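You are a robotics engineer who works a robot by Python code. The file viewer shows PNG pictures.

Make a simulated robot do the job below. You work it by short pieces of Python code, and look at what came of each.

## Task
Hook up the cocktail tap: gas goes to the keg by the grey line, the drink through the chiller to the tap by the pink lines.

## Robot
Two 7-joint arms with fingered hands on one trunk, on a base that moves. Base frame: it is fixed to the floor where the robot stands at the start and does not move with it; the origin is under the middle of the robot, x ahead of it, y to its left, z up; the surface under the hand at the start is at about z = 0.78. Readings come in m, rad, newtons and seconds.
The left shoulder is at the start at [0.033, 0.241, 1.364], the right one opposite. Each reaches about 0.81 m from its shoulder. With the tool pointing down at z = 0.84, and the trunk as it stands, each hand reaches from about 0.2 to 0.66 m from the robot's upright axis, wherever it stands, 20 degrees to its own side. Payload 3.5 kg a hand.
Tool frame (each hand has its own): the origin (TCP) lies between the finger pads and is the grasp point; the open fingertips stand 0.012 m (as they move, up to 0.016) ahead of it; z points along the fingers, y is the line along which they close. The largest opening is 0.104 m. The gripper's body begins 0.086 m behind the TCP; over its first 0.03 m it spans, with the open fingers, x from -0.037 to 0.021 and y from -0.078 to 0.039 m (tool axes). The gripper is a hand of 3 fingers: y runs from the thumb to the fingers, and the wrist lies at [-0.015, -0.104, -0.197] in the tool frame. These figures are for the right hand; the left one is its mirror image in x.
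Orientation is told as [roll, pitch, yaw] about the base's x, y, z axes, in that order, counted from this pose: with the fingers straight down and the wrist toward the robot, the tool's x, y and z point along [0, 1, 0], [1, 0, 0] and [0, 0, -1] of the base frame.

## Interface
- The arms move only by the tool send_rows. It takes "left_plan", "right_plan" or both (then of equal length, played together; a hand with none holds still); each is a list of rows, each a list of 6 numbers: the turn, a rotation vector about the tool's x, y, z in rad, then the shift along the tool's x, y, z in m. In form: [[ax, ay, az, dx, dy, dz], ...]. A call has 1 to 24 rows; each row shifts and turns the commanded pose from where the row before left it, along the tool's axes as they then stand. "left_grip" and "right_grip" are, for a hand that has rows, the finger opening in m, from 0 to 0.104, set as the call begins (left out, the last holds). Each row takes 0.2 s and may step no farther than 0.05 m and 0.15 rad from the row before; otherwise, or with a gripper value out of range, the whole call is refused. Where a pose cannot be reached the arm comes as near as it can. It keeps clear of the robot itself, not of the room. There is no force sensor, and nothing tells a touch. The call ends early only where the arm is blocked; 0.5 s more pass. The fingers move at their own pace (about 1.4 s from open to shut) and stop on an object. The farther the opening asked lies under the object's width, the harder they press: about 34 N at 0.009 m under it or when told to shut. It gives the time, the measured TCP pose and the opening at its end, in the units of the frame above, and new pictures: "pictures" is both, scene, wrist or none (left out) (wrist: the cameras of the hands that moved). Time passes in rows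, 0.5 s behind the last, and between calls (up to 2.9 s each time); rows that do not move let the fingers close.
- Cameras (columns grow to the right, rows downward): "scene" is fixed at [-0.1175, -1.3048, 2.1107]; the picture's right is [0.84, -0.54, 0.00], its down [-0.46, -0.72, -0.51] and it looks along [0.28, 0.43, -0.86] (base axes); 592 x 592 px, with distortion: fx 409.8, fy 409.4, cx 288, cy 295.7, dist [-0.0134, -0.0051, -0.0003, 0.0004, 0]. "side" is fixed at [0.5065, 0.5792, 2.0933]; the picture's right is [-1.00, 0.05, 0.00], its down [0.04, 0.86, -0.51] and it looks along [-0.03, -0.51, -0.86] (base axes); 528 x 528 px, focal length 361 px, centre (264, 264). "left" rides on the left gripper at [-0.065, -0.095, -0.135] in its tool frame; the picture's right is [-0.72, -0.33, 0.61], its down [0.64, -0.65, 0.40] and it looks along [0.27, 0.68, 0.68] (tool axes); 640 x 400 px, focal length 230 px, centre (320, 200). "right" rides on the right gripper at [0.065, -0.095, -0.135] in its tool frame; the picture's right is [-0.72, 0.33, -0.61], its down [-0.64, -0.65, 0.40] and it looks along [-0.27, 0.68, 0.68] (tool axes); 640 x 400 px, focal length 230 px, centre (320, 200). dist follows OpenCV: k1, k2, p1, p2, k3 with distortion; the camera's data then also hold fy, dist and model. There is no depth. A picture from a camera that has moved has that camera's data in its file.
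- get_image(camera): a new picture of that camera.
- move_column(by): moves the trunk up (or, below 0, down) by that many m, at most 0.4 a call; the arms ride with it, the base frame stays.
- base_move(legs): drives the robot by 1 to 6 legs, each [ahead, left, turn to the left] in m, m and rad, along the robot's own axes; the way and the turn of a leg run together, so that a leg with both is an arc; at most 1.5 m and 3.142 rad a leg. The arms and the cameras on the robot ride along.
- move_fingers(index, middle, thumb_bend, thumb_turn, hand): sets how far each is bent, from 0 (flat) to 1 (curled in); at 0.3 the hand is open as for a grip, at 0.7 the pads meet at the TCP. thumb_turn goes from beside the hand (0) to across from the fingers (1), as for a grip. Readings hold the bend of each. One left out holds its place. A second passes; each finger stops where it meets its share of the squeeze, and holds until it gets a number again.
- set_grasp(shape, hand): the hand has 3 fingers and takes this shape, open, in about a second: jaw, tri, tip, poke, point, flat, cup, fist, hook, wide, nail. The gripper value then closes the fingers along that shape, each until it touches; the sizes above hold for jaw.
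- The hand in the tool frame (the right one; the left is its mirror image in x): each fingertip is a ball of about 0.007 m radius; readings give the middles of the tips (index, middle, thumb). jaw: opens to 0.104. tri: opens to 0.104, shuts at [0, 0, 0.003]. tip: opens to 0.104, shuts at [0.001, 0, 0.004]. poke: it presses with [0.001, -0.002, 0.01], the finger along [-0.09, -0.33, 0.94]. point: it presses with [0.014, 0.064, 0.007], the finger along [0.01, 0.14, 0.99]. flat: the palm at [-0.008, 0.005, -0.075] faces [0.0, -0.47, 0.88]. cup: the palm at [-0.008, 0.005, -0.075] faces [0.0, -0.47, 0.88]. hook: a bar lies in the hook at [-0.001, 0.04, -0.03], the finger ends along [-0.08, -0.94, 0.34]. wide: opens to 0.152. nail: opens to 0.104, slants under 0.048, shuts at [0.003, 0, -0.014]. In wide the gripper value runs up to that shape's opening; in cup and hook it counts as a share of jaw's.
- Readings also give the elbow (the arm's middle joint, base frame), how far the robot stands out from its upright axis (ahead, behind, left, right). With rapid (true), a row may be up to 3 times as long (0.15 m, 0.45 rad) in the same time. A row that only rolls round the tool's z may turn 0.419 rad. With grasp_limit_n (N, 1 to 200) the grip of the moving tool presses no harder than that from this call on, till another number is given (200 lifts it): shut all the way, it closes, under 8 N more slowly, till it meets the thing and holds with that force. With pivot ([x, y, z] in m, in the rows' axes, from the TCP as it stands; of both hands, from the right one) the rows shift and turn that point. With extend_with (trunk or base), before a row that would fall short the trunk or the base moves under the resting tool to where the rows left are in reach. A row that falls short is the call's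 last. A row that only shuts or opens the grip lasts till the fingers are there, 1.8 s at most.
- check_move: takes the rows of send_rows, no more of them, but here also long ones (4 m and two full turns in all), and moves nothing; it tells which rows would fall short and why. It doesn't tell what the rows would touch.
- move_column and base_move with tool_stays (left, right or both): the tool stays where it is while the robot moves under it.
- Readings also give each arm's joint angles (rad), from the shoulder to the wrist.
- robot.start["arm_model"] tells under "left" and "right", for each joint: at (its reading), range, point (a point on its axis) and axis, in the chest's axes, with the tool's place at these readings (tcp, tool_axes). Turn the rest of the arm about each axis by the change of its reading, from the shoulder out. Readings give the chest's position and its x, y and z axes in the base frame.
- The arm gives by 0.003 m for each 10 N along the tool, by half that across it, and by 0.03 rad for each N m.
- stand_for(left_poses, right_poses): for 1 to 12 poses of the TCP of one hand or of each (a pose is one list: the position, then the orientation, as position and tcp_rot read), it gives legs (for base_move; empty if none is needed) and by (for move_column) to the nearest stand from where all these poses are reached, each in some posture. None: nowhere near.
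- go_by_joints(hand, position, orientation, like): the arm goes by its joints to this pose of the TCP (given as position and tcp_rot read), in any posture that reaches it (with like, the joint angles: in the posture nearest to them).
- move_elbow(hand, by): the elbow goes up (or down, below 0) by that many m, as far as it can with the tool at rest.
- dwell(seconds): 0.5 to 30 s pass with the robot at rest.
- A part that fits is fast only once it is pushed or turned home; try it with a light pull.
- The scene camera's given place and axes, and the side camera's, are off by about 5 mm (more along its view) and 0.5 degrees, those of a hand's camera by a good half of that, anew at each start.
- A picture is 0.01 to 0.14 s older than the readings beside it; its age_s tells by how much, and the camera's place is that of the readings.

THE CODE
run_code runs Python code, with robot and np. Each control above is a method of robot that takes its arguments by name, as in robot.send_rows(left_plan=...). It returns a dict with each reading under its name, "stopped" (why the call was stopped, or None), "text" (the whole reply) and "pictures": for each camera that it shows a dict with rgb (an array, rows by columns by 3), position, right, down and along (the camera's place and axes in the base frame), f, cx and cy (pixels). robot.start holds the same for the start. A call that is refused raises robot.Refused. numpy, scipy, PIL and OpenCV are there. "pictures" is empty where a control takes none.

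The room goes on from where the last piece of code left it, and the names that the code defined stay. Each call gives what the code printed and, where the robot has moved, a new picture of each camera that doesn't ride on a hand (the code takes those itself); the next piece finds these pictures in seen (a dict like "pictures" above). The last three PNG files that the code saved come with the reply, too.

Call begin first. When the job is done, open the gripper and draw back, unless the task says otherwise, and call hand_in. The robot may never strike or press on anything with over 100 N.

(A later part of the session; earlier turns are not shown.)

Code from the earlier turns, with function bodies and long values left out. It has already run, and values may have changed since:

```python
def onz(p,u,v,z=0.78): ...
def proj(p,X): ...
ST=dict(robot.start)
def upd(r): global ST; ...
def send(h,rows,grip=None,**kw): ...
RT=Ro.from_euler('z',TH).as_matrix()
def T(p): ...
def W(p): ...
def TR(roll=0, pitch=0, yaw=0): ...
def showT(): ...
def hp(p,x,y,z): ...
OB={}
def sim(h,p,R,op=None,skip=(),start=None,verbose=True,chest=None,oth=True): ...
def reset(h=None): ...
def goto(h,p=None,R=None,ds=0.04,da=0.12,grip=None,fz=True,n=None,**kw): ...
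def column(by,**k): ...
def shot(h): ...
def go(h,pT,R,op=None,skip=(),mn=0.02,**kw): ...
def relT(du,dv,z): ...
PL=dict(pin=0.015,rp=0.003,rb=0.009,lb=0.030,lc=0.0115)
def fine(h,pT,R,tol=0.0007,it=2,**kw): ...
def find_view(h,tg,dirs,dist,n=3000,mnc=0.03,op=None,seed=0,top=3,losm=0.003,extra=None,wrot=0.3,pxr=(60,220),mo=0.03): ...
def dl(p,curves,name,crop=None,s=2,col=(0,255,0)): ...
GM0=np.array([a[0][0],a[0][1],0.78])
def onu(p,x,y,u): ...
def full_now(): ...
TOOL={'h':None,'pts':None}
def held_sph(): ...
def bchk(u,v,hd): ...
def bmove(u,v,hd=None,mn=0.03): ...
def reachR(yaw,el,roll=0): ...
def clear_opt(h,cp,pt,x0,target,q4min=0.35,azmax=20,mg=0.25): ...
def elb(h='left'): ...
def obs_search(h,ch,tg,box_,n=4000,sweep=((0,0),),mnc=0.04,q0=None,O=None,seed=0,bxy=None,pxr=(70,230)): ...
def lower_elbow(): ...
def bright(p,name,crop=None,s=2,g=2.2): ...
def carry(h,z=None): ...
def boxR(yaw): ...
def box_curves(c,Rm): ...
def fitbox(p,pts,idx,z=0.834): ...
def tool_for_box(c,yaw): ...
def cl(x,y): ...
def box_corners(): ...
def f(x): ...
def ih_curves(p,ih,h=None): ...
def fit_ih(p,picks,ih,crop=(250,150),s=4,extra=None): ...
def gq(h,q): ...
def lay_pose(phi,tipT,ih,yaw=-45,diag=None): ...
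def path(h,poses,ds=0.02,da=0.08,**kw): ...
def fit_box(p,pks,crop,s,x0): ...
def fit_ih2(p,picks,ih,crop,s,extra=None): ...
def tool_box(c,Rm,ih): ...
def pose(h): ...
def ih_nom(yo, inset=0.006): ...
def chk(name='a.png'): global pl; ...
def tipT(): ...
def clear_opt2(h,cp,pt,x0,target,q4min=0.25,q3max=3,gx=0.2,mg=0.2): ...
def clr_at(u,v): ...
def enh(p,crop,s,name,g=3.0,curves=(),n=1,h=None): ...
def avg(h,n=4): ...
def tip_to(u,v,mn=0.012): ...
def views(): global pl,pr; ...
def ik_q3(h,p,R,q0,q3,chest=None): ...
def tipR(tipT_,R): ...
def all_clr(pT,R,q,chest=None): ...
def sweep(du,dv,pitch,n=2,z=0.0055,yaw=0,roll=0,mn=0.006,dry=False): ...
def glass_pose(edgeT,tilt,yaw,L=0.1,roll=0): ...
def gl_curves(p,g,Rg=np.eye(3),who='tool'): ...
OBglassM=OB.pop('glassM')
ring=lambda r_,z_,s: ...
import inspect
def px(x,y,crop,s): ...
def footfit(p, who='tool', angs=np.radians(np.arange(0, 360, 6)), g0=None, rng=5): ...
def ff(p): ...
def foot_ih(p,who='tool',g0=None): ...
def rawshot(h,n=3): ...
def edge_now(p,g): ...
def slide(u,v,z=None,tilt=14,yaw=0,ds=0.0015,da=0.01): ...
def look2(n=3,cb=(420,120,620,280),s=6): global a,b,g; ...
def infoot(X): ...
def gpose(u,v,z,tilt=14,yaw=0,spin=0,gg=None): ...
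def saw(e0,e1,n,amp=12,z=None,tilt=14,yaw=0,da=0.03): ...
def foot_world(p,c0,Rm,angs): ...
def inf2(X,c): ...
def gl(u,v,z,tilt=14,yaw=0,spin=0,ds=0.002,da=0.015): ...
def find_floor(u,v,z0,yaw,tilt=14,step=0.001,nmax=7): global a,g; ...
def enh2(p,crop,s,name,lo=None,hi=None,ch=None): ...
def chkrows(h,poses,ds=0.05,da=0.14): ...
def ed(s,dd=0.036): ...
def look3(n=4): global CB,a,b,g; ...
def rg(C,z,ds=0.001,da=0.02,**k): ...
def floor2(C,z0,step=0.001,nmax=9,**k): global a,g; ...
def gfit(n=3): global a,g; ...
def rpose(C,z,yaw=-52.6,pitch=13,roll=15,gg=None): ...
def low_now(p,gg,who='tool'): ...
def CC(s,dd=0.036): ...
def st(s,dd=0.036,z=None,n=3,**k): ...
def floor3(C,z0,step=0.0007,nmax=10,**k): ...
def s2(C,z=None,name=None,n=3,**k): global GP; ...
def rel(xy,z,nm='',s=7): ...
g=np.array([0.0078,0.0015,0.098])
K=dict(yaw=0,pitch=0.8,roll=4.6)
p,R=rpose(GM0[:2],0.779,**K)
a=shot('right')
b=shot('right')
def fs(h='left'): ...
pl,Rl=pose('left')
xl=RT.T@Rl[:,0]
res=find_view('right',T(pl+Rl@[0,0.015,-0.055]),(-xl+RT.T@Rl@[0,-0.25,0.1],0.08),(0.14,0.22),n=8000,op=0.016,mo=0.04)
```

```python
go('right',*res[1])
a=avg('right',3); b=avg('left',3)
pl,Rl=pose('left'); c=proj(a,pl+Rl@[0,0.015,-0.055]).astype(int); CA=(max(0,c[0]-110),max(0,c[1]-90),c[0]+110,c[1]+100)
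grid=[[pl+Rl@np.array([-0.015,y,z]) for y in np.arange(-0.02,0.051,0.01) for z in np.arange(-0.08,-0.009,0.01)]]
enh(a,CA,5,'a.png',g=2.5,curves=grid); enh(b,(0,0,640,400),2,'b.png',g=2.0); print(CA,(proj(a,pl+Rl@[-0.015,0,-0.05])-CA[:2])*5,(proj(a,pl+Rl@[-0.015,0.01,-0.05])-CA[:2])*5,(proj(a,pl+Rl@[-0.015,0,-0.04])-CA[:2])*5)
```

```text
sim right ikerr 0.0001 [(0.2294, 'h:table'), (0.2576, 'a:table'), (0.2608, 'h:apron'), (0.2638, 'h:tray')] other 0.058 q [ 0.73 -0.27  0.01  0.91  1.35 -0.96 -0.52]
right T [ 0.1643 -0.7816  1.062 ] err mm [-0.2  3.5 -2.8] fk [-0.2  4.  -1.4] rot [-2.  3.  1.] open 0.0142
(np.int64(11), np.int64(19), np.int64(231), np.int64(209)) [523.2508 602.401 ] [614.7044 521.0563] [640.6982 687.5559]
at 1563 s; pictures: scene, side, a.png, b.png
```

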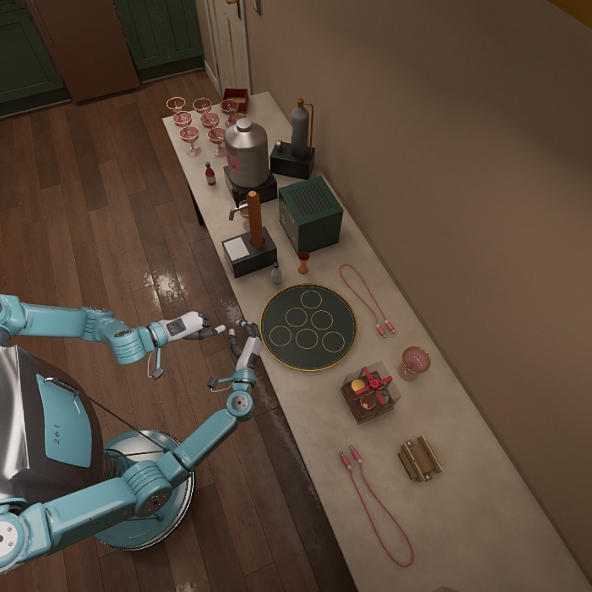

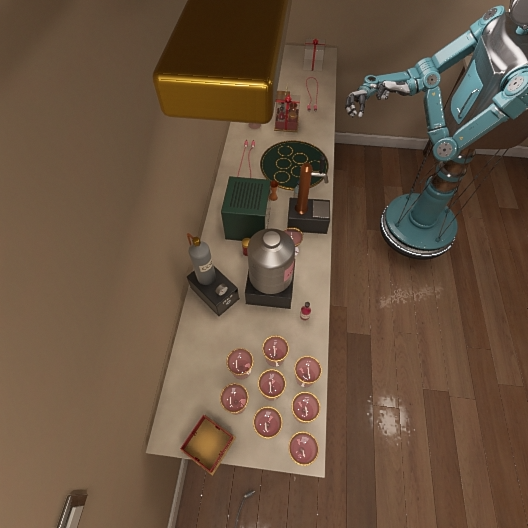

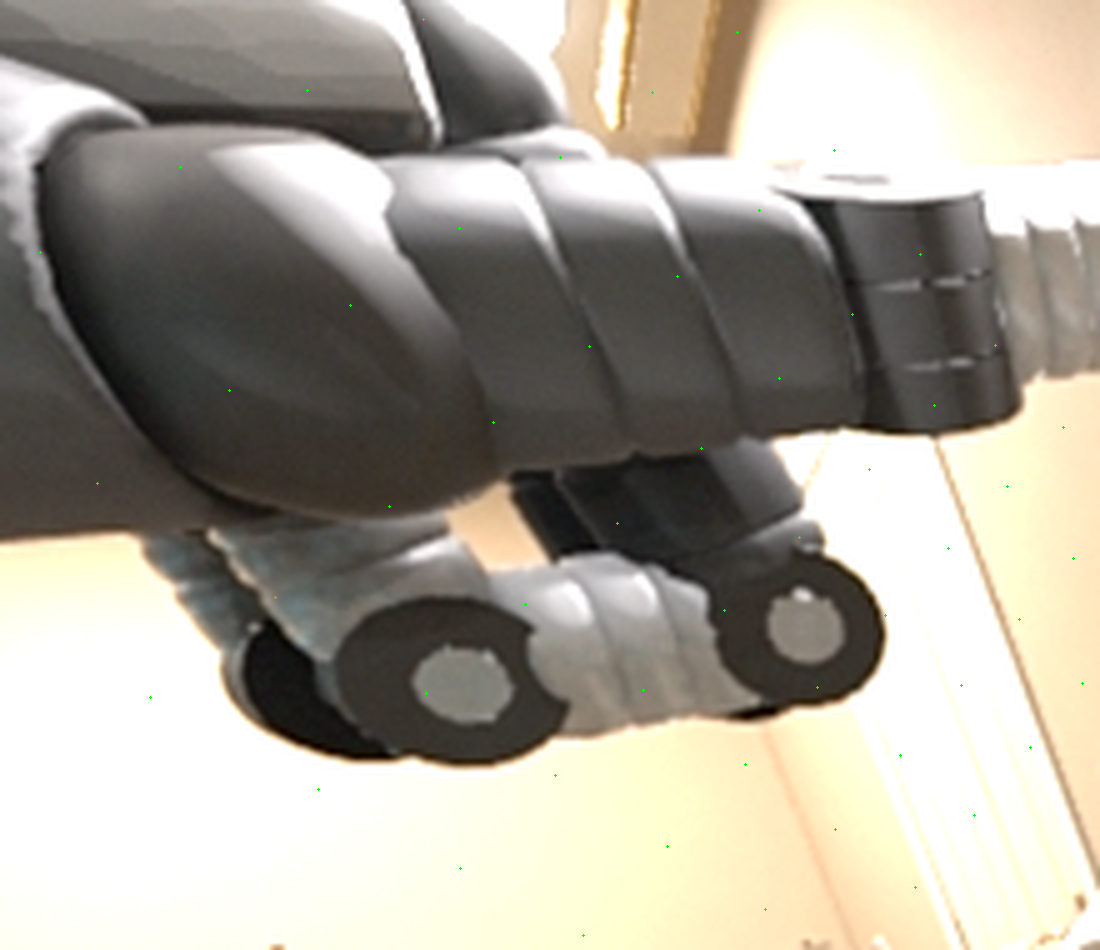

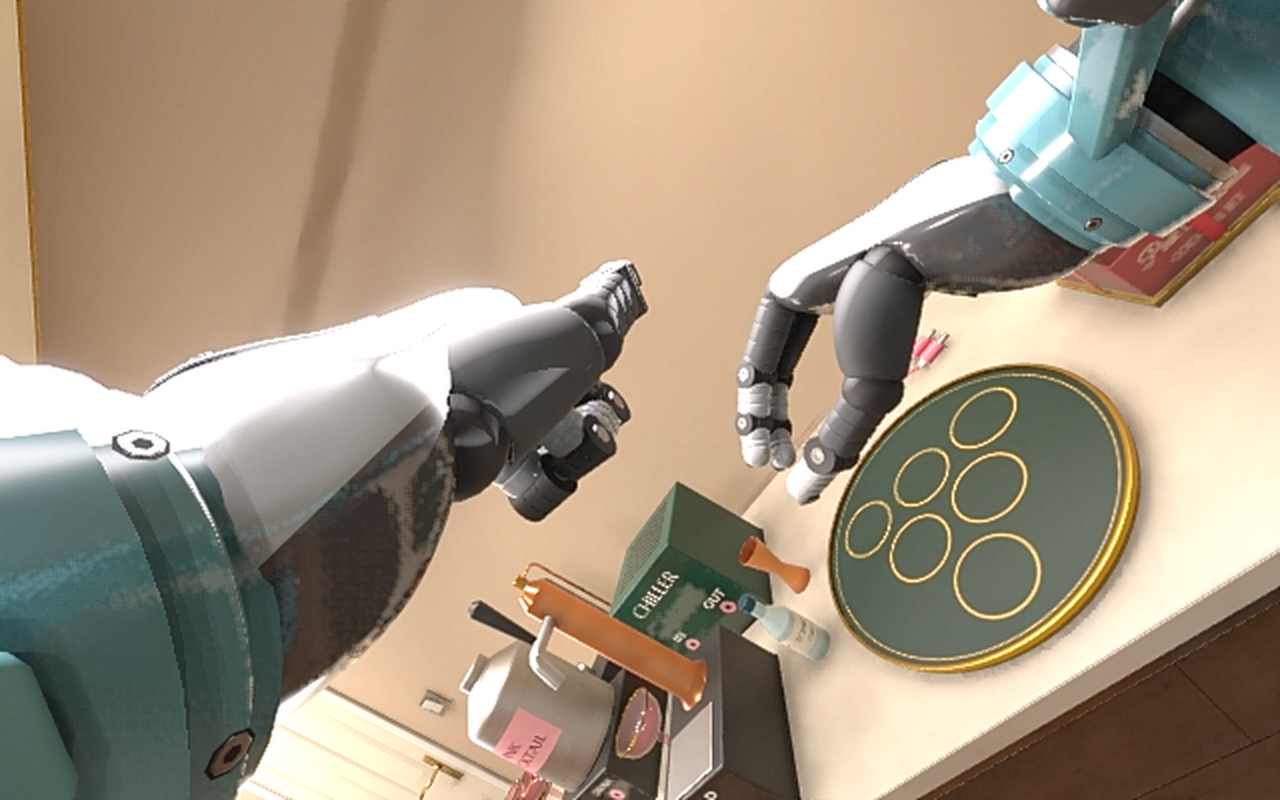

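```python
go('right',relT(0.47,-0.22,1.08),TR(0,-15,5))
go('left',relT(0.47,0.2,1.08),TR(0,-15,-5))
upd(robot.set_grasp(shape='jaw',hand='left')); reset()
print(OB['cover'],OB['bow'],OB['tray'])
bmove(-0.30,-1.2,0)
bmove(-0.10,-1.2,-10)
column(-0.06)
go('right',[0.36,-1.44,1.0],TR(0,0,-25))
showT()
a=avg('right',3); enh(a,(0,0,640,400),2,'a.png',g=1.2)
```

```text
sim right ikerr 0.0001 [(0.2707, 'h:tray'), (0.275, 'h:table'), (0.2791, 'a:table'), (0.2836, 'h:gift')] other 0.061 q [ 0.48  0.72 -0.42  2.33  0.4  -1.5   0.69]
right T [ 0.0483 -1.1099  1.0793] err mm [-3.2  0.2 -0.7] fk [-3.1  0.7  0.2] rot [ 2. -2.  1.] open 0.0142
sim left ikerr 0.0000 [(0.3298, 'h:table'), (0.3322, 'h:tray'), (0.3357, 'h:spout'), (0.3725, 'h:apron')] other 0.176 q [ 0.41  0.41 -0.29  2.32  0.24 -1.63  0.44]
left T [ 0.0521 -0.6891  1.0812] err mm [1.  1.  1.2] fk [1.  1.9 1.1] rot [0. 1. 0.] open 0.0
('b', array([ 0.372, -1.636,  0.843]), array([0.062, 0.062, 0.063]), np.float64(0.0)) ('c', array([ 0.372 , -1.636 ,  0.8535]), 0.022, 0.07350000000000001) ('c', array([ 0.425 , -0.72  ,  0.7875]), 0.18, 0.007500000000000007)
bchk [(0.0328, 't2'), (0.1639, 'wallS'), (0.2516, 'gift')]
base [-0.2975 -1.2021] 0.1
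bchk [(0.042, 't2'), (0.1402, 'wallS'), (0.2295, 'gift')]
bchk [(0.0384, 't2'), (0.138, 'wallS'), (0.152, 'gift')]
base [-0.0964 -1.1989] -9.7
chest [-0.0629 -1.2051  1.2422] None
sim right ikerr 0.0000 [(0.1302, 'h:cover'), (0.1484, 'h:bow'), (0.1828, 'a:cover'), (0.2085, 'a:wallS')] other 0.180 q [ 0.76  0.34 -0.62  2.07  0.18 -1.99  0.91]
right T [ 0.36   -1.4393  0.9992] err mm [ 0.   0.7 -0.8] fk [-1.5 -1.1 -0.5] rot [-1.  4. -3.] open 0.0142
left T [ 0.4017 -1.0797  1.022 ] rpy [  0.1 -15.  -14.9] open 0.0985 q [0.424, 0.401, -0.271, 2.372, 0.234, -1.662, 0.422] elb [ 0.1286 -0.878   0.9822]
right T [ 0.36   -1.4393  0.9992] rpy [ -0.1   0.2 -25.2] open 0.0142 q [0.766, 0.34, -0.618, 2.07, 0.183, -1.997, 0.906] elb [ 0.0996 -1.5605  1.0265]
base (array([-0.0959, -1.1989]), -0.169) chest [-0.0625 -1.2054  1.242 ] t 1576.9
at 1577 s; pictures: scene, side, a.png
```

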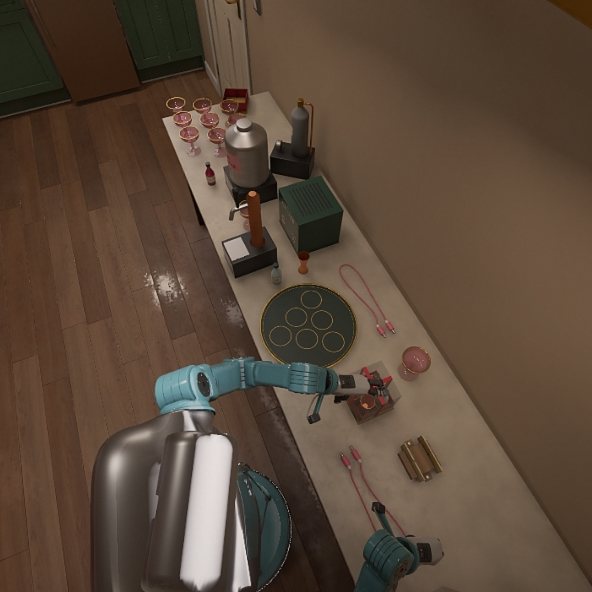

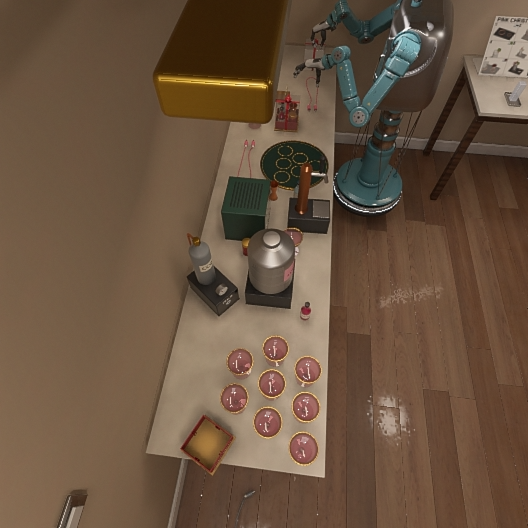

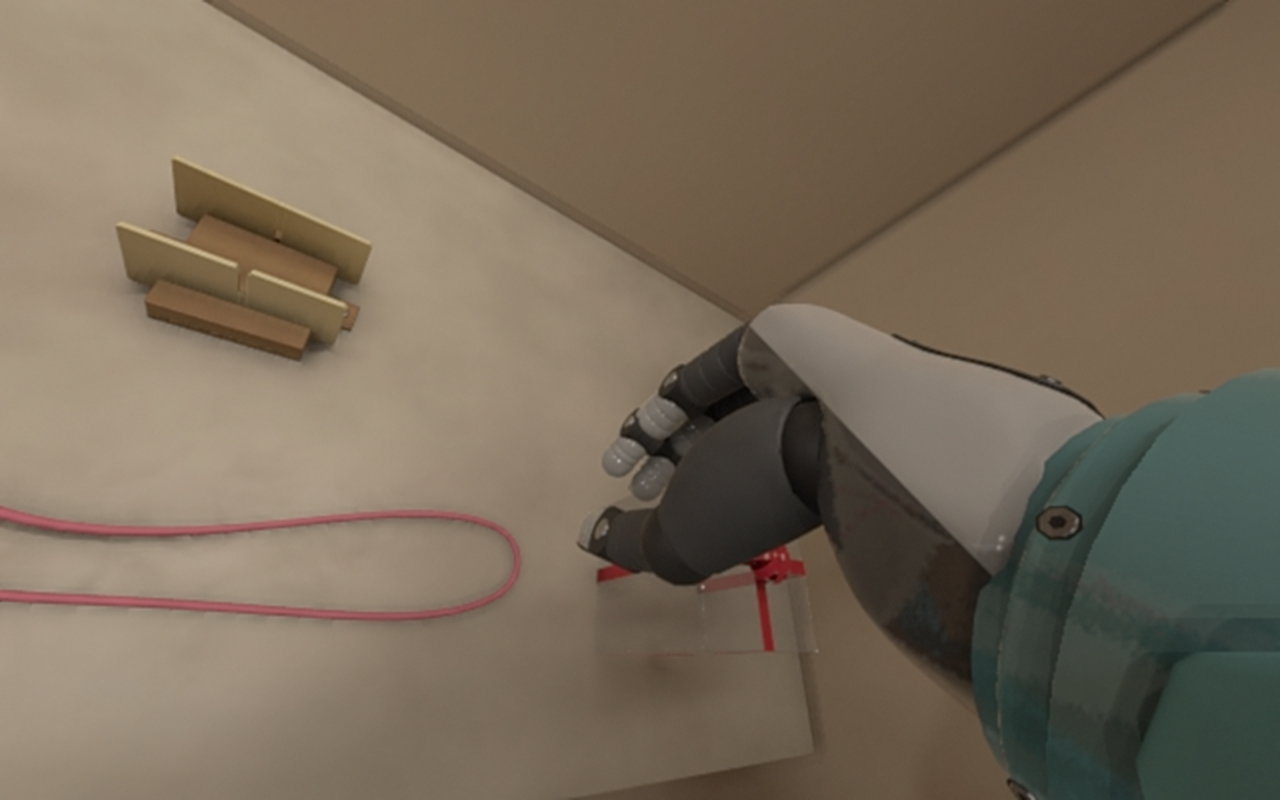

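```python
P=[hp(a,x,y,0.7825) for x,y in ((0,514),(130,530),(380,515),(450,515),(490,524),(510,540),(517,560),(512,582),(490,598),(430,613),(350,615),(150,603),(0,596))]
for q_ in P: print(q_)
b=avg('left',3); enh(b,(0,0,640,400),2,'b.png',g=1.2)
print(PL)
for yw in (-90,-75,90):
    sim('right',W([P[6][0],P[6][1],0.80]),TR(0,0,yw),op=0.03,skip=('table',))
```

```text
[ 0.3675 -1.2323  0.7825]
[ 0.3668 -1.2773  0.7825]
[ 0.3944 -1.3912  0.7825]
[ 0.4024 -1.4377  0.7825]
[ 0.4006 -1.4693  0.7825]
[ 0.3907 -1.4875  0.7825]
[ 0.3762 -1.4955  0.7825]
[ 0.3596 -1.4935  0.7825]
[ 0.3471 -1.4778  0.7825]
[ 0.3349 -1.4374  0.7825]
[ 0.3314 -1.39    0.7825]
[ 0.3326 -1.2983  0.7825]
[ 0.3324 -1.2481  0.7825]
{'pin': 0.015, 'rp': 0.003, 'rb': 0.009, 'lb': 0.0315, 'lc': 0.0102}
sim right ikerr 0.0000 [(0.0265, 'h:cover'), (0.0316, 'h:apron'), (0.0669, 'h:bow'), (0.1122, 'a:cover')] other 0.183 q [ 0.66  0.06 -0.58  1.22 -0.29 -1.86  1.79]
sim right ikerr 0.0000 [(0.0246, 'h:cover'), (0.0316, 'h:apron'), (0.0646, 'h:bow'), (0.1062, 'a:cover')] other 0.185 q [ 0.6   0.15 -0.63  1.37 -0.25 -1.77  1.61]
sim right ikerr 0.0001 [(0.0029, 'a:cover'), (0.009, 'h:cover'), (0.0114, 'a:bow'), (0.0181, 'h:bow')] other 0.190 q [ 0.91  0.4  -0.68  0.83  1.38 -1.45 -1.66]
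at 1577 s; pictures: b.png
```

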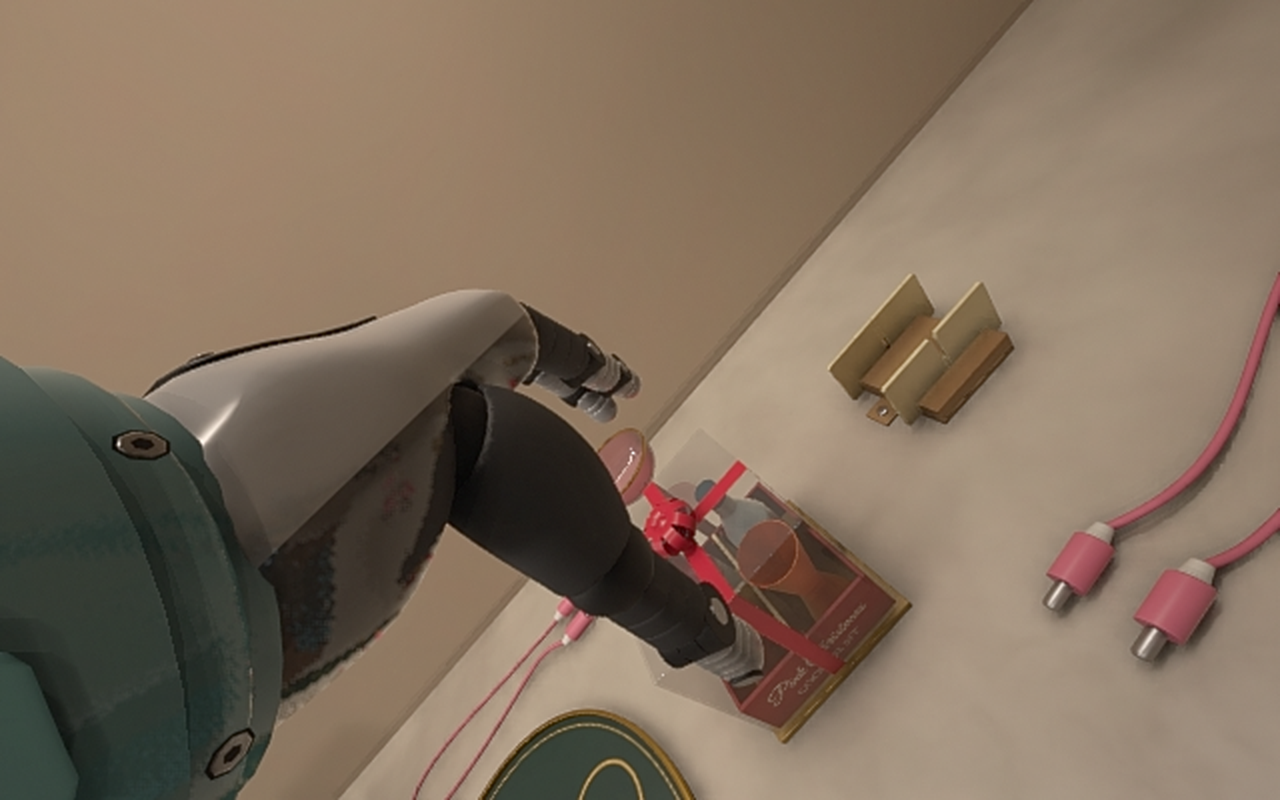

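```python
RB=TR(0,0,-90)
go('right',[0.373,-1.485,0.90],RB,op=0.025)
go('right',[0.373,-1.4945,0.815],RB,ds=0.02,mn=0.015,skip=('table','apron'))
a=avg('right',3); enh(a,(220,180,420,340),6,'a.png',g=1.3); showT()
```

```text
sim right ikerr 0.0001 [(0.0449, 'h:cover'), (0.0788, 'h:bow'), (0.1086, 'h:table'), (0.1728, 'a:cover')] other 0.180 q [ 1.25  0.4  -1.43  1.48  0.76 -2.    2.38]
right T [ 0.3745 -1.4847  0.899 ] err mm [ 1.5  0.3 -1. ] fk [ 0.6  0.6 -0.7] rot [-2.  2.  3.] open 0.023
sim right ikerr 0.0000 [(0.0293, 'h:cover'), (0.0697, 'h:bow'), (0.1183, 'a:cover'), (0.121, 'h:rib')] other 0.229 q [ 1.12  0.36 -1.47  1.29  0.65 -1.81  2.37]
right T [ 0.3717 -1.4926  0.8166] err mm [-1.3  1.9  1.6] fk [-0.7  1.8 -0.9] rot [-4.  2.  5.] open 0.023
left T [ 0.4018 -1.0796  1.0217] rpy [  0.1 -15.  -14.8] open 0.0985 q [0.422, 0.401, -0.271, 2.37, 0.234, -1.66, 0.422] elb [ 0.1295 -0.8789  0.9867]
right T [ 0.3717 -1.4926  0.8166] rpy [ -0.1  -0.2 -89.7] open 0.023 q [1.152, 0.358, -1.534, 1.295, 0.696, -1.789, 2.396] elb [ 0.1577 -1.5659  1.0976]
base (array([-0.0959, -1.1989]), -0.169) chest [-0.0608 -1.2037  1.2419] t 1580.8
at 1581 s; pictures: scene, side, a.png
```

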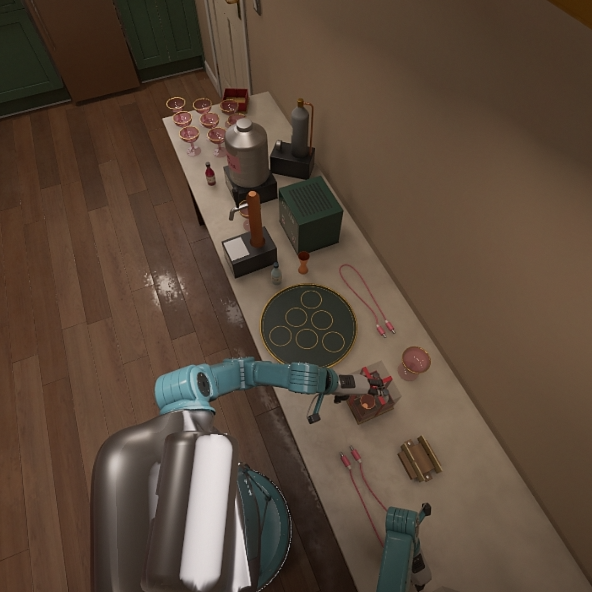

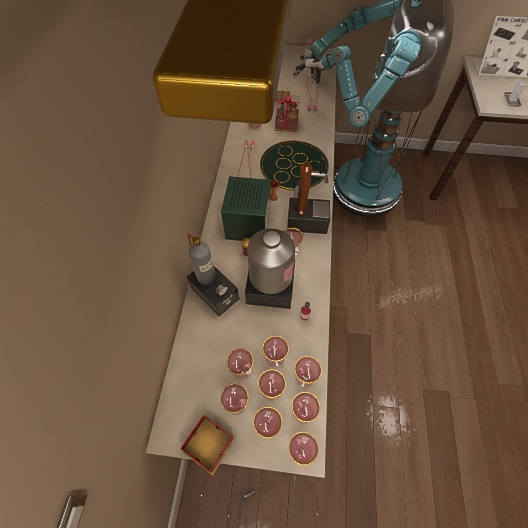

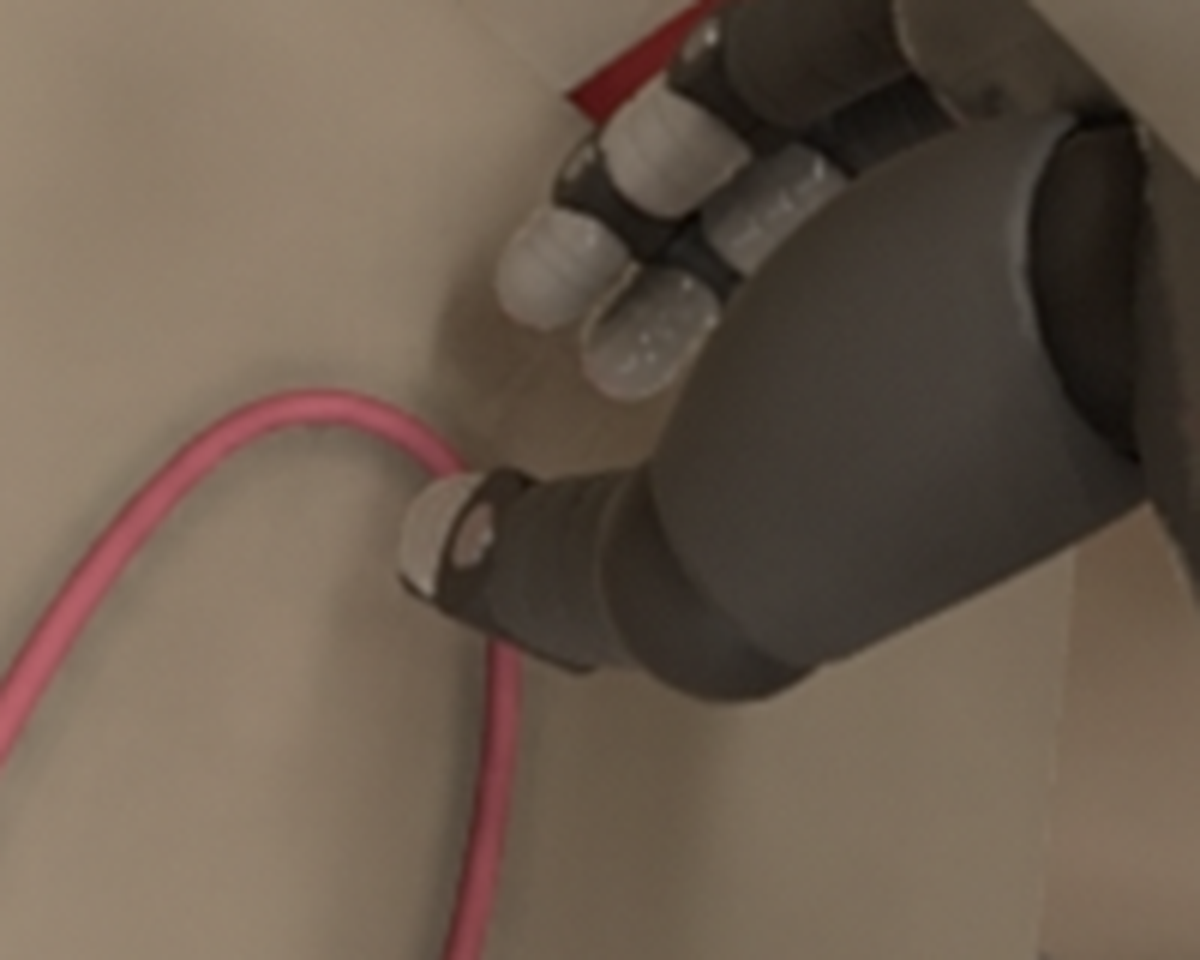

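```python
CA=(220,180,420,340)
for xy in ((320,405),(400,425),(450,465),(505,650)): print(T(onz(a,*px(*xy,CA,6),0.7825)))
tg=[0.372,-1.4945]
goto('right',W([*tg,0.80]),RB,ds=0.005)
fine('right',[*tg,0.797],RB)
goto('right',W([*tg,0.7925]),RB,ds=0.0015,fz=False)
send('right',[[0]*6]*3,grip=0.0,grasp_limit_n=7); upd(robot.dwell(seconds=1.0)); fs('right')
send('right',[[0]*6]*2,grip=0.0,grasp_limit_n=14); fs('right')
goto('right',W([*tg,0.815]),RB,ds=0.004,fz=False); fs('right')
a=avg('right',3); enh(a,CA,6,'a.png',g=1.3)
```

```text
[ 0.3881 -1.4922  0.7825]
[ 0.376  -1.4975  0.7825]
[ 0.366  -1.4973  0.7825]
[ 0.3457 -1.4791  0.7825]
right T [ 0.372  -1.4945  0.7991] err mm [ 0.  -0.  -0.9] fk [ 0.   0.8 -1.7] rot [2. 0. 1.] open 0.023
right T [ 0.3721 -1.4934  0.7965] err mm [ 0.1  1.1 -0.5] fk [ 0.3  1.2 -0.9] rot [2. 0. 1.] open 0.023
  fine err [ 0.  -0.9  0.4] [-2.  1. -1.]
right T [ 0.372  -1.4948  0.7981] err mm [-0.  -0.3  1.1] fk [-0.2 -0.1 -0.1] rot [ 2. -2.  1.] open 0.023
  fine err [ 0.7  0.5 -0.3] [-1.  1. -1.]
right T [ 0.3738 -1.4936  0.7963] err mm [ 1.8  0.9 -0.7] fk [ 1.   0.1 -1.1] rot [ 2. -2.  1.] open 0.023
right T [ 0.3725 -1.4944  0.7924] err mm [ 0.5  0.1 -0.1] fk [ 1.2  0.3 -1.1] rot [ 2. -2.  1.] open 0.023
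jaw 0.0 [0.7, 0.71, 0.32, 1.0] [[0.0058, 0.0008, 0.0038], [-0.0112, 0.0024, 0.0052], [-0.0006, -0.0047, 0.0044]]
jaw 0.0 [0.71, 0.71, 0.32, 1.0] [[0.0053, 0.0017, 0.004], [-0.0114, 0.0023, 0.0047], [0.0003, -0.004, 0.0043]]
right T [ 0.372  -1.4953  0.8148] err mm [-0.  -0.8 -0.2] fk [ 1.2  0.7 -2. ] rot [ 2. -2.  1.] open 0.0
jaw 0.0 [0.71, 0.71, 0.7, 1.0] [[0.0053, 0.0017, 0.004], [-0.0107, 0.0006, 0.0037], [-0.0015, -0.0001, 0.0033]]
at 1590 s; pictures: scene, side, a.png
```

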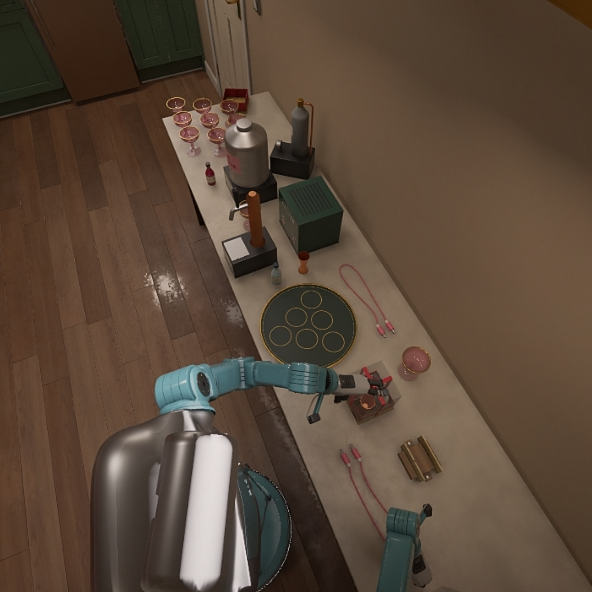

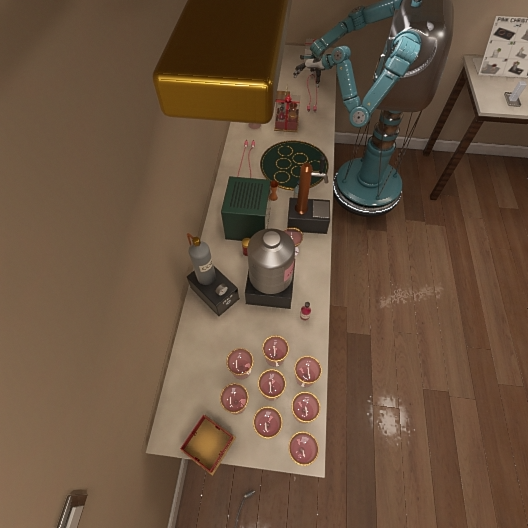

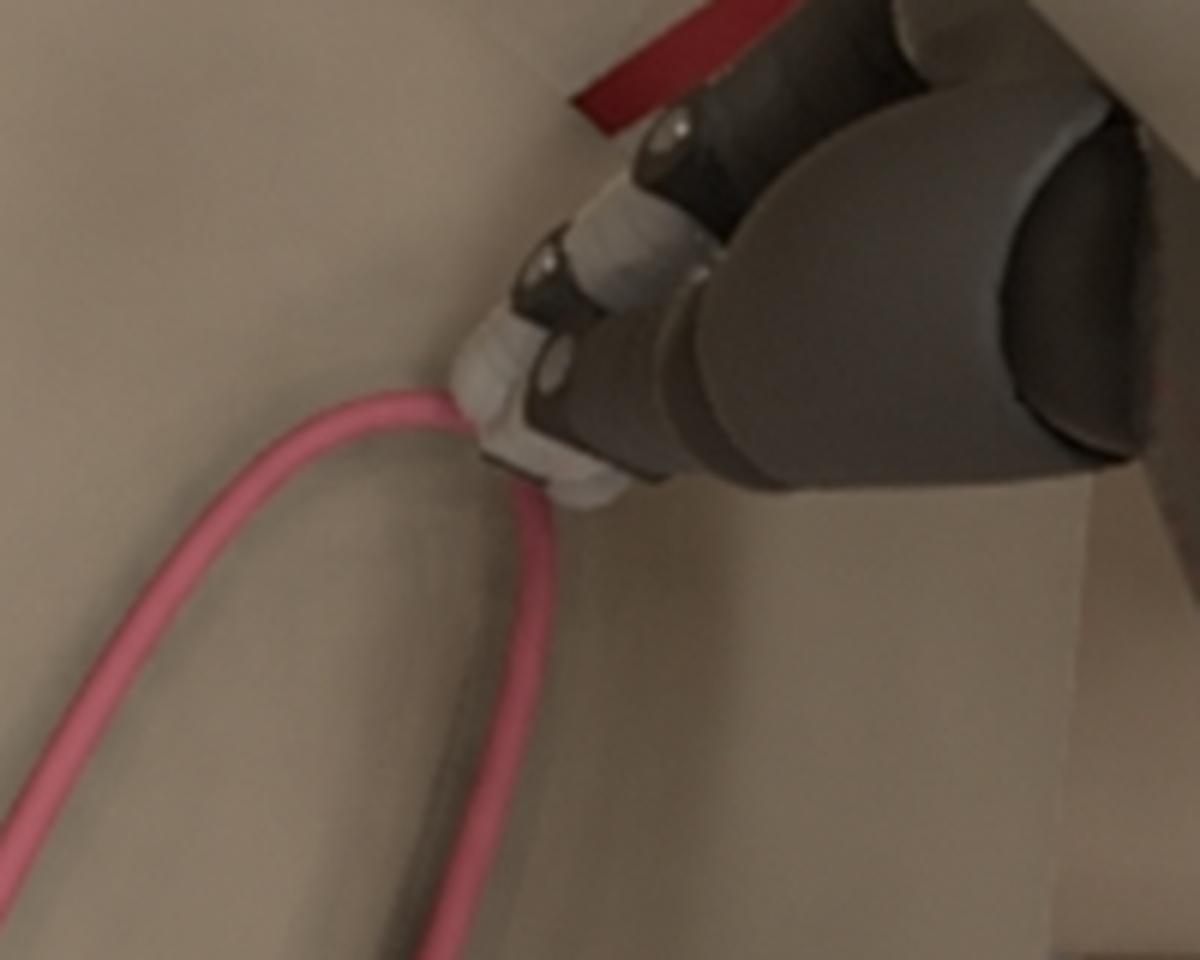

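```python
goto('right',W([0.372,-1.48,0.88]),RB,ds=0.02,grip=0.05)
go('right',[0.34,-1.46,0.93],TR(0,-10,-20))
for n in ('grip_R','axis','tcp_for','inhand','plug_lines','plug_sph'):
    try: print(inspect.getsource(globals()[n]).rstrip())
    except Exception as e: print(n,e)
b=avg('left',3); CB=(490,240,640,350); enh(b,CB,8,'b.png',g=1.3); showT()
```

```text
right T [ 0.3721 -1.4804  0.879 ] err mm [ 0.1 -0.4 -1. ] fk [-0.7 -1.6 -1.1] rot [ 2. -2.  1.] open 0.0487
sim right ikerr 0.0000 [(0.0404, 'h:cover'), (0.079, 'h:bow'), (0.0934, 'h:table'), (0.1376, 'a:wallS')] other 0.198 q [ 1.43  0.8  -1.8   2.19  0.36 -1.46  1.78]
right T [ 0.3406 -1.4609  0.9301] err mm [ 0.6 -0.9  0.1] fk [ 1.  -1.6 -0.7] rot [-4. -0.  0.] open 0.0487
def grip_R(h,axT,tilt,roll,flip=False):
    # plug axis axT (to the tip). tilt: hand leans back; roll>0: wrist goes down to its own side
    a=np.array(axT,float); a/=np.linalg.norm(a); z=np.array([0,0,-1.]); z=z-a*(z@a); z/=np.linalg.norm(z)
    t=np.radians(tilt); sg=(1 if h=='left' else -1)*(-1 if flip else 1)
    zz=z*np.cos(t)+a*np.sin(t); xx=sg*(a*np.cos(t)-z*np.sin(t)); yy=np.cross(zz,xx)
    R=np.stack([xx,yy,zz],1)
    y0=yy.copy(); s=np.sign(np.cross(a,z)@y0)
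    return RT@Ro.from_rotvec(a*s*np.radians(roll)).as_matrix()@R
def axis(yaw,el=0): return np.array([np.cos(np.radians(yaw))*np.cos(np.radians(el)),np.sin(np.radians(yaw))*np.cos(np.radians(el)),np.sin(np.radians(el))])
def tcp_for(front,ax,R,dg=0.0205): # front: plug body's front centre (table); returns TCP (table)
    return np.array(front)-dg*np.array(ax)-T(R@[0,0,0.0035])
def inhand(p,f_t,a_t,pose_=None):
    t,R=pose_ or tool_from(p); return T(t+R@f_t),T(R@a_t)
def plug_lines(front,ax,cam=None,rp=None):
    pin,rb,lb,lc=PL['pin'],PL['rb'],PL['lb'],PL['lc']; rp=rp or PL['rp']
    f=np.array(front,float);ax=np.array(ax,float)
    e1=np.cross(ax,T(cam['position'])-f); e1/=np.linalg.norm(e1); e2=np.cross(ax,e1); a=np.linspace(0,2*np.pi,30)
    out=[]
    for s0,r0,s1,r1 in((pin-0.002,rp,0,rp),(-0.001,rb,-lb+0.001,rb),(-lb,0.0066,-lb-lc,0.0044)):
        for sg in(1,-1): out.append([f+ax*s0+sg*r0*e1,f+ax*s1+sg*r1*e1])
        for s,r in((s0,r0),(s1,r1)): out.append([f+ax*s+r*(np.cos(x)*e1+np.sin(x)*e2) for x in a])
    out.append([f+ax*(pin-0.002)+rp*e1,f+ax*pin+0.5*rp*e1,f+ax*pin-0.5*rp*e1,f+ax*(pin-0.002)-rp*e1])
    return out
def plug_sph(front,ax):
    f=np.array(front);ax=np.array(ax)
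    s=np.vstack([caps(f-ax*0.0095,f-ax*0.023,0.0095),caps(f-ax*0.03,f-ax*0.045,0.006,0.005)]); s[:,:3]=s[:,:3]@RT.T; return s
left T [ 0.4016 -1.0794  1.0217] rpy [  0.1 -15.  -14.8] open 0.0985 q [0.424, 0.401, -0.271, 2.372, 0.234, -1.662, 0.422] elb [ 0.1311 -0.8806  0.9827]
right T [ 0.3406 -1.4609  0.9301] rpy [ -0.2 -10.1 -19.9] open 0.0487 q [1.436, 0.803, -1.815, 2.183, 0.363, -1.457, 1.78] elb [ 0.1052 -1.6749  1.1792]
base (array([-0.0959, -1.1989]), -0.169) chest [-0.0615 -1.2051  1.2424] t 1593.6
at 1594 s; pictures: scene, side, b.png
```

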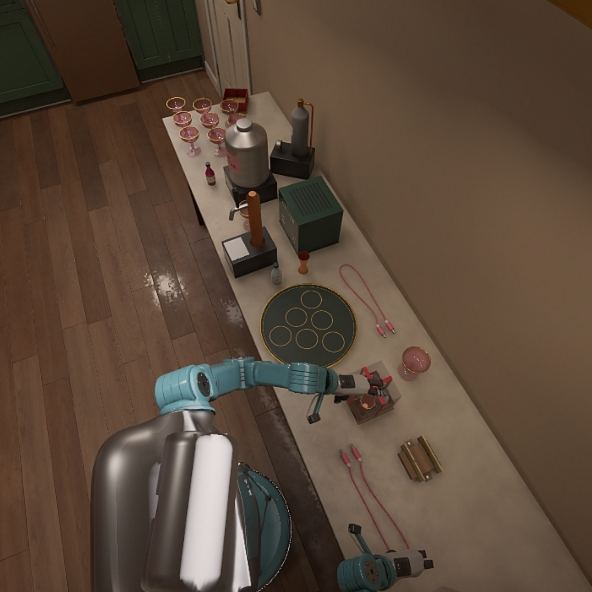

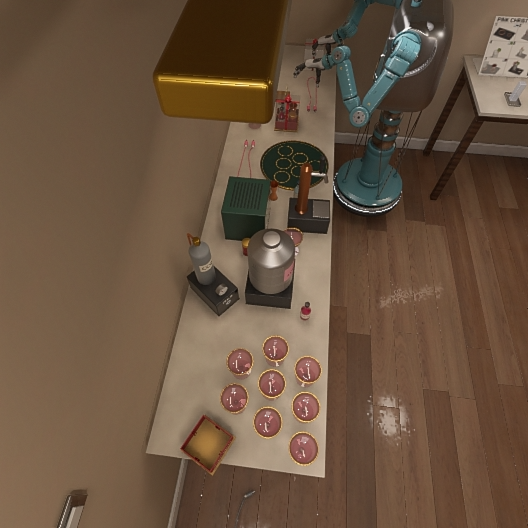

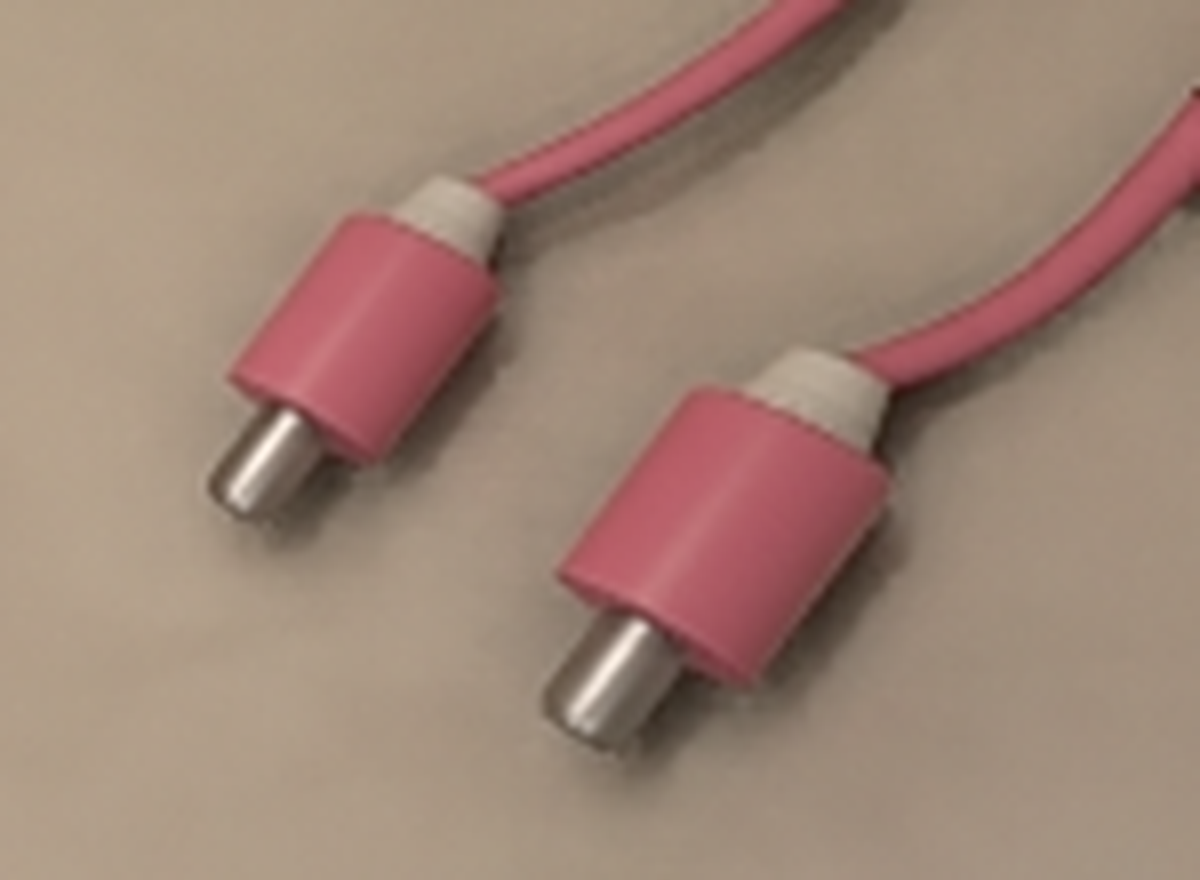

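```python
def pf(p,crop,s,c1,c2,z=0.789): return (T(onz(p,*px(*c1,crop,s),z))+T(onz(p,*px(*c2,crop,s),z)))/2
fi=pf(b,CB,8,(230,378),(372,462)); ri=pf(b,CB,8,(352,213),(497,298)); fo=pf(b,CB,8,(557,575),(750,685)); ro=pf(b,CB,8,(697,387),(890,480)); print(fi,ri,fo,ro)
go('left',[0.33,-0.88,1.06],TR(0,-15,-15))
upd(robot.move_elbow(hand='right',by=-0.2)); reset(); showT()
bmove(-0.10,-1.10,-10)
showT()
```

```text
[ 0.3748 -1.1714  0.789 ] [ 0.3773 -1.2005  0.789 ] [ 0.337  -1.1721  0.789 ] [ 0.3399 -1.2021  0.789 ]
sim left ikerr 0.0059 [(0.1109, 'h:gift'), (0.1682, 'a:table'), (0.1872, 'a:tray'), (0.2006, 'a:apron')] other 0.235 q [-0.01  0.59  0.73  2.5   0.98 -1.65  0.06]
Traceback (most recent call last):
  File "code336", line 4, in <module>
    go('left',[0.33,-0.88,1.06],TR(0,-15,-15))
    ~~^^^^^^^^^^^^^^^^^^^^^^^^^^^^^^^^^^^^^^^^
  File "code18", line 18, in go
    if E>0.004 or c<mn or po<0.015: raise RuntimeError('unsafe')
                                    ^^^^^^^^^^^^^^^^^^^^^^^^^^^^
RuntimeError: unsafe
at 1594 s; pictures: none, as the robot has not moved
```

```python
column(0.08)
bmove(-0.12,-1.08,-10)
go('left',[0.40,-0.86,1.10],TR(0,-15,-10))
upd(robot.move_elbow(hand='right',by=-0.25)); reset(); showT()
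```

```text
chest [-0.0772 -1.2015  1.3227] None
bchk [(0.1323, 'cover'), (0.1494, 'bow'), (0.1695, 'gift')]
base [-0.1198 -1.0769] -9.6
sim left ikerr 0.0000 [(0.1854, 'h:gift'), (0.2549, 'a:table'), (0.255, 'a:tray'), (0.2784, 'h:glassR')] other 0.233 q [ 0.3   0.51  0.02  2.25  0.42 -1.53  0.29]
left T [ 0.4004 -0.8602  1.1028] err mm [ 0.4 -0.2  2.8] fk [ 0.2 -0.3  2.2] rot [-3.  1. -2.] open 0.0985
left T [ 0.4003 -0.8605  1.103 ] rpy [ -0.2 -15.1 -10.1] open 0.0985 q [0.311, 0.524, 0.016, 2.246, 0.429, -1.532, 0.3] elb [ 0.0735 -0.7137  1.0754]
right T [ 0.3174 -1.341   1.0093] rpy [ -0.1 -10.  -20. ] open 0.0489 q [0.246, 0.122, -0.319, 2.119, -0.22, -1.541, 0.469] elb [-0.0445 -1.3638  1.0315]
base (array([-0.1199, -1.0768]), -0.169) chest [-0.1026 -1.0835  1.323 ] t 1599.9
at 1600 s; pictures: scene, side
```

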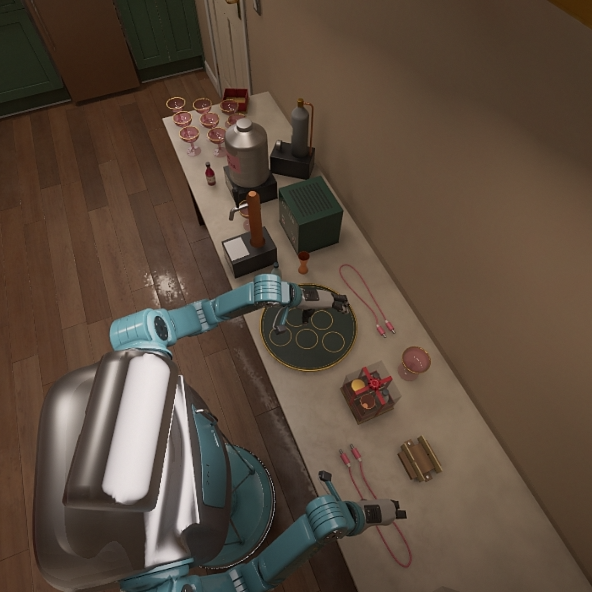

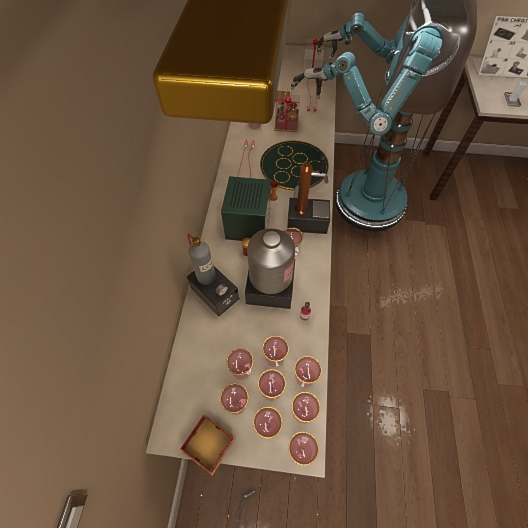

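```python
RB=TR(0,0,5); tg=[0.357,-1.1855]
go('right',[*tg,0.87],RB,op=0.07)
go('right',[*tg,0.805],RB,ds=0.015,skip=('table','apron'))
fine('right',[*tg,0.798],RB)
goto('right',W([*tg,0.7935]),RB,ds=0.0015,fz=False)
CA=(200,170,400,330); a=avg('right',2); enh(a,CA,6,'a.png',g=1.3)
send('right',[[0]*6]*2,grip=0.0,grasp_limit_n=6); upd(robot.dwell(seconds=1.5)); fs('right')
a=avg('right',2); enh(a,CA,6,'b.png',g=1.3)
```

```text
sim right ikerr 0.0000 [(0.0531, 'h:gift'), (0.0786, 'h:table'), (0.0818, 'h:rib'), (0.1491, 'a:gift')] other 0.251 q [ 0.37 -0.04 -0.56  1.47 -0.08 -1.15  0.34]
right T [ 0.3556 -1.1877  0.8691] err mm [-1.4 -2.2 -0.9] fk [-1.7 -2.  -0.4] rot [-5. -4. -5.] open 0.0689
sim right ikerr 0.0000 [(0.0532, 'h:gift'), (0.0627, 'h:rib'), (0.1237, 'a:gift'), (0.1866, 'a:rib')] other 0.275 q [ 0.48  0.08 -0.83  1.23  0.   -0.92  0.62]
right T [ 0.3584 -1.1856  0.805 ] err mm [ 1.4 -0.1  0. ] fk [0.8 0.4 0.2] rot [-4. -3.  5.] open 0.0689
right T [ 0.3567 -1.1875  0.7973] err mm [-0.3 -2.  -0.7] fk [0.8 0.1 1.2] rot [-2. -3.  5.] open 0.0689
  fine err [-0.1  1.3  0.5] [ 2.  2. -3.]
right T [ 0.358  -1.1856  0.7981] err mm [ 1.  -0.1  0.1] fk [0.7 1.7 1.8] rot [ 0.  6. -5.] open 0.0689
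  fine err [-1.4 -0.5 -0.6] [-2. -7.  6.]
right T [ 0.3551 -1.1849  0.7983] err mm [-1.9  0.6  0.3] fk [-2.2  1.7  0.1] rot [-3. -2.  5.] open 0.0689
right T [ 0.3555 -1.1853  0.7941] err mm [-1.5  0.2  0.6] fk [-2.   0.9  0.5] rot [-4. -2.  5.] open 0.0689
jaw 0.0294 [0.59, 0.59, 0.57, 1.0] [[0.0059, 0.0206, 0.0045], [-0.011, 0.0205, 0.0034], [-0.0001, -0.025, 0.0031]]
at 1614 s; pictures: scene, side, a.png, b.png
```

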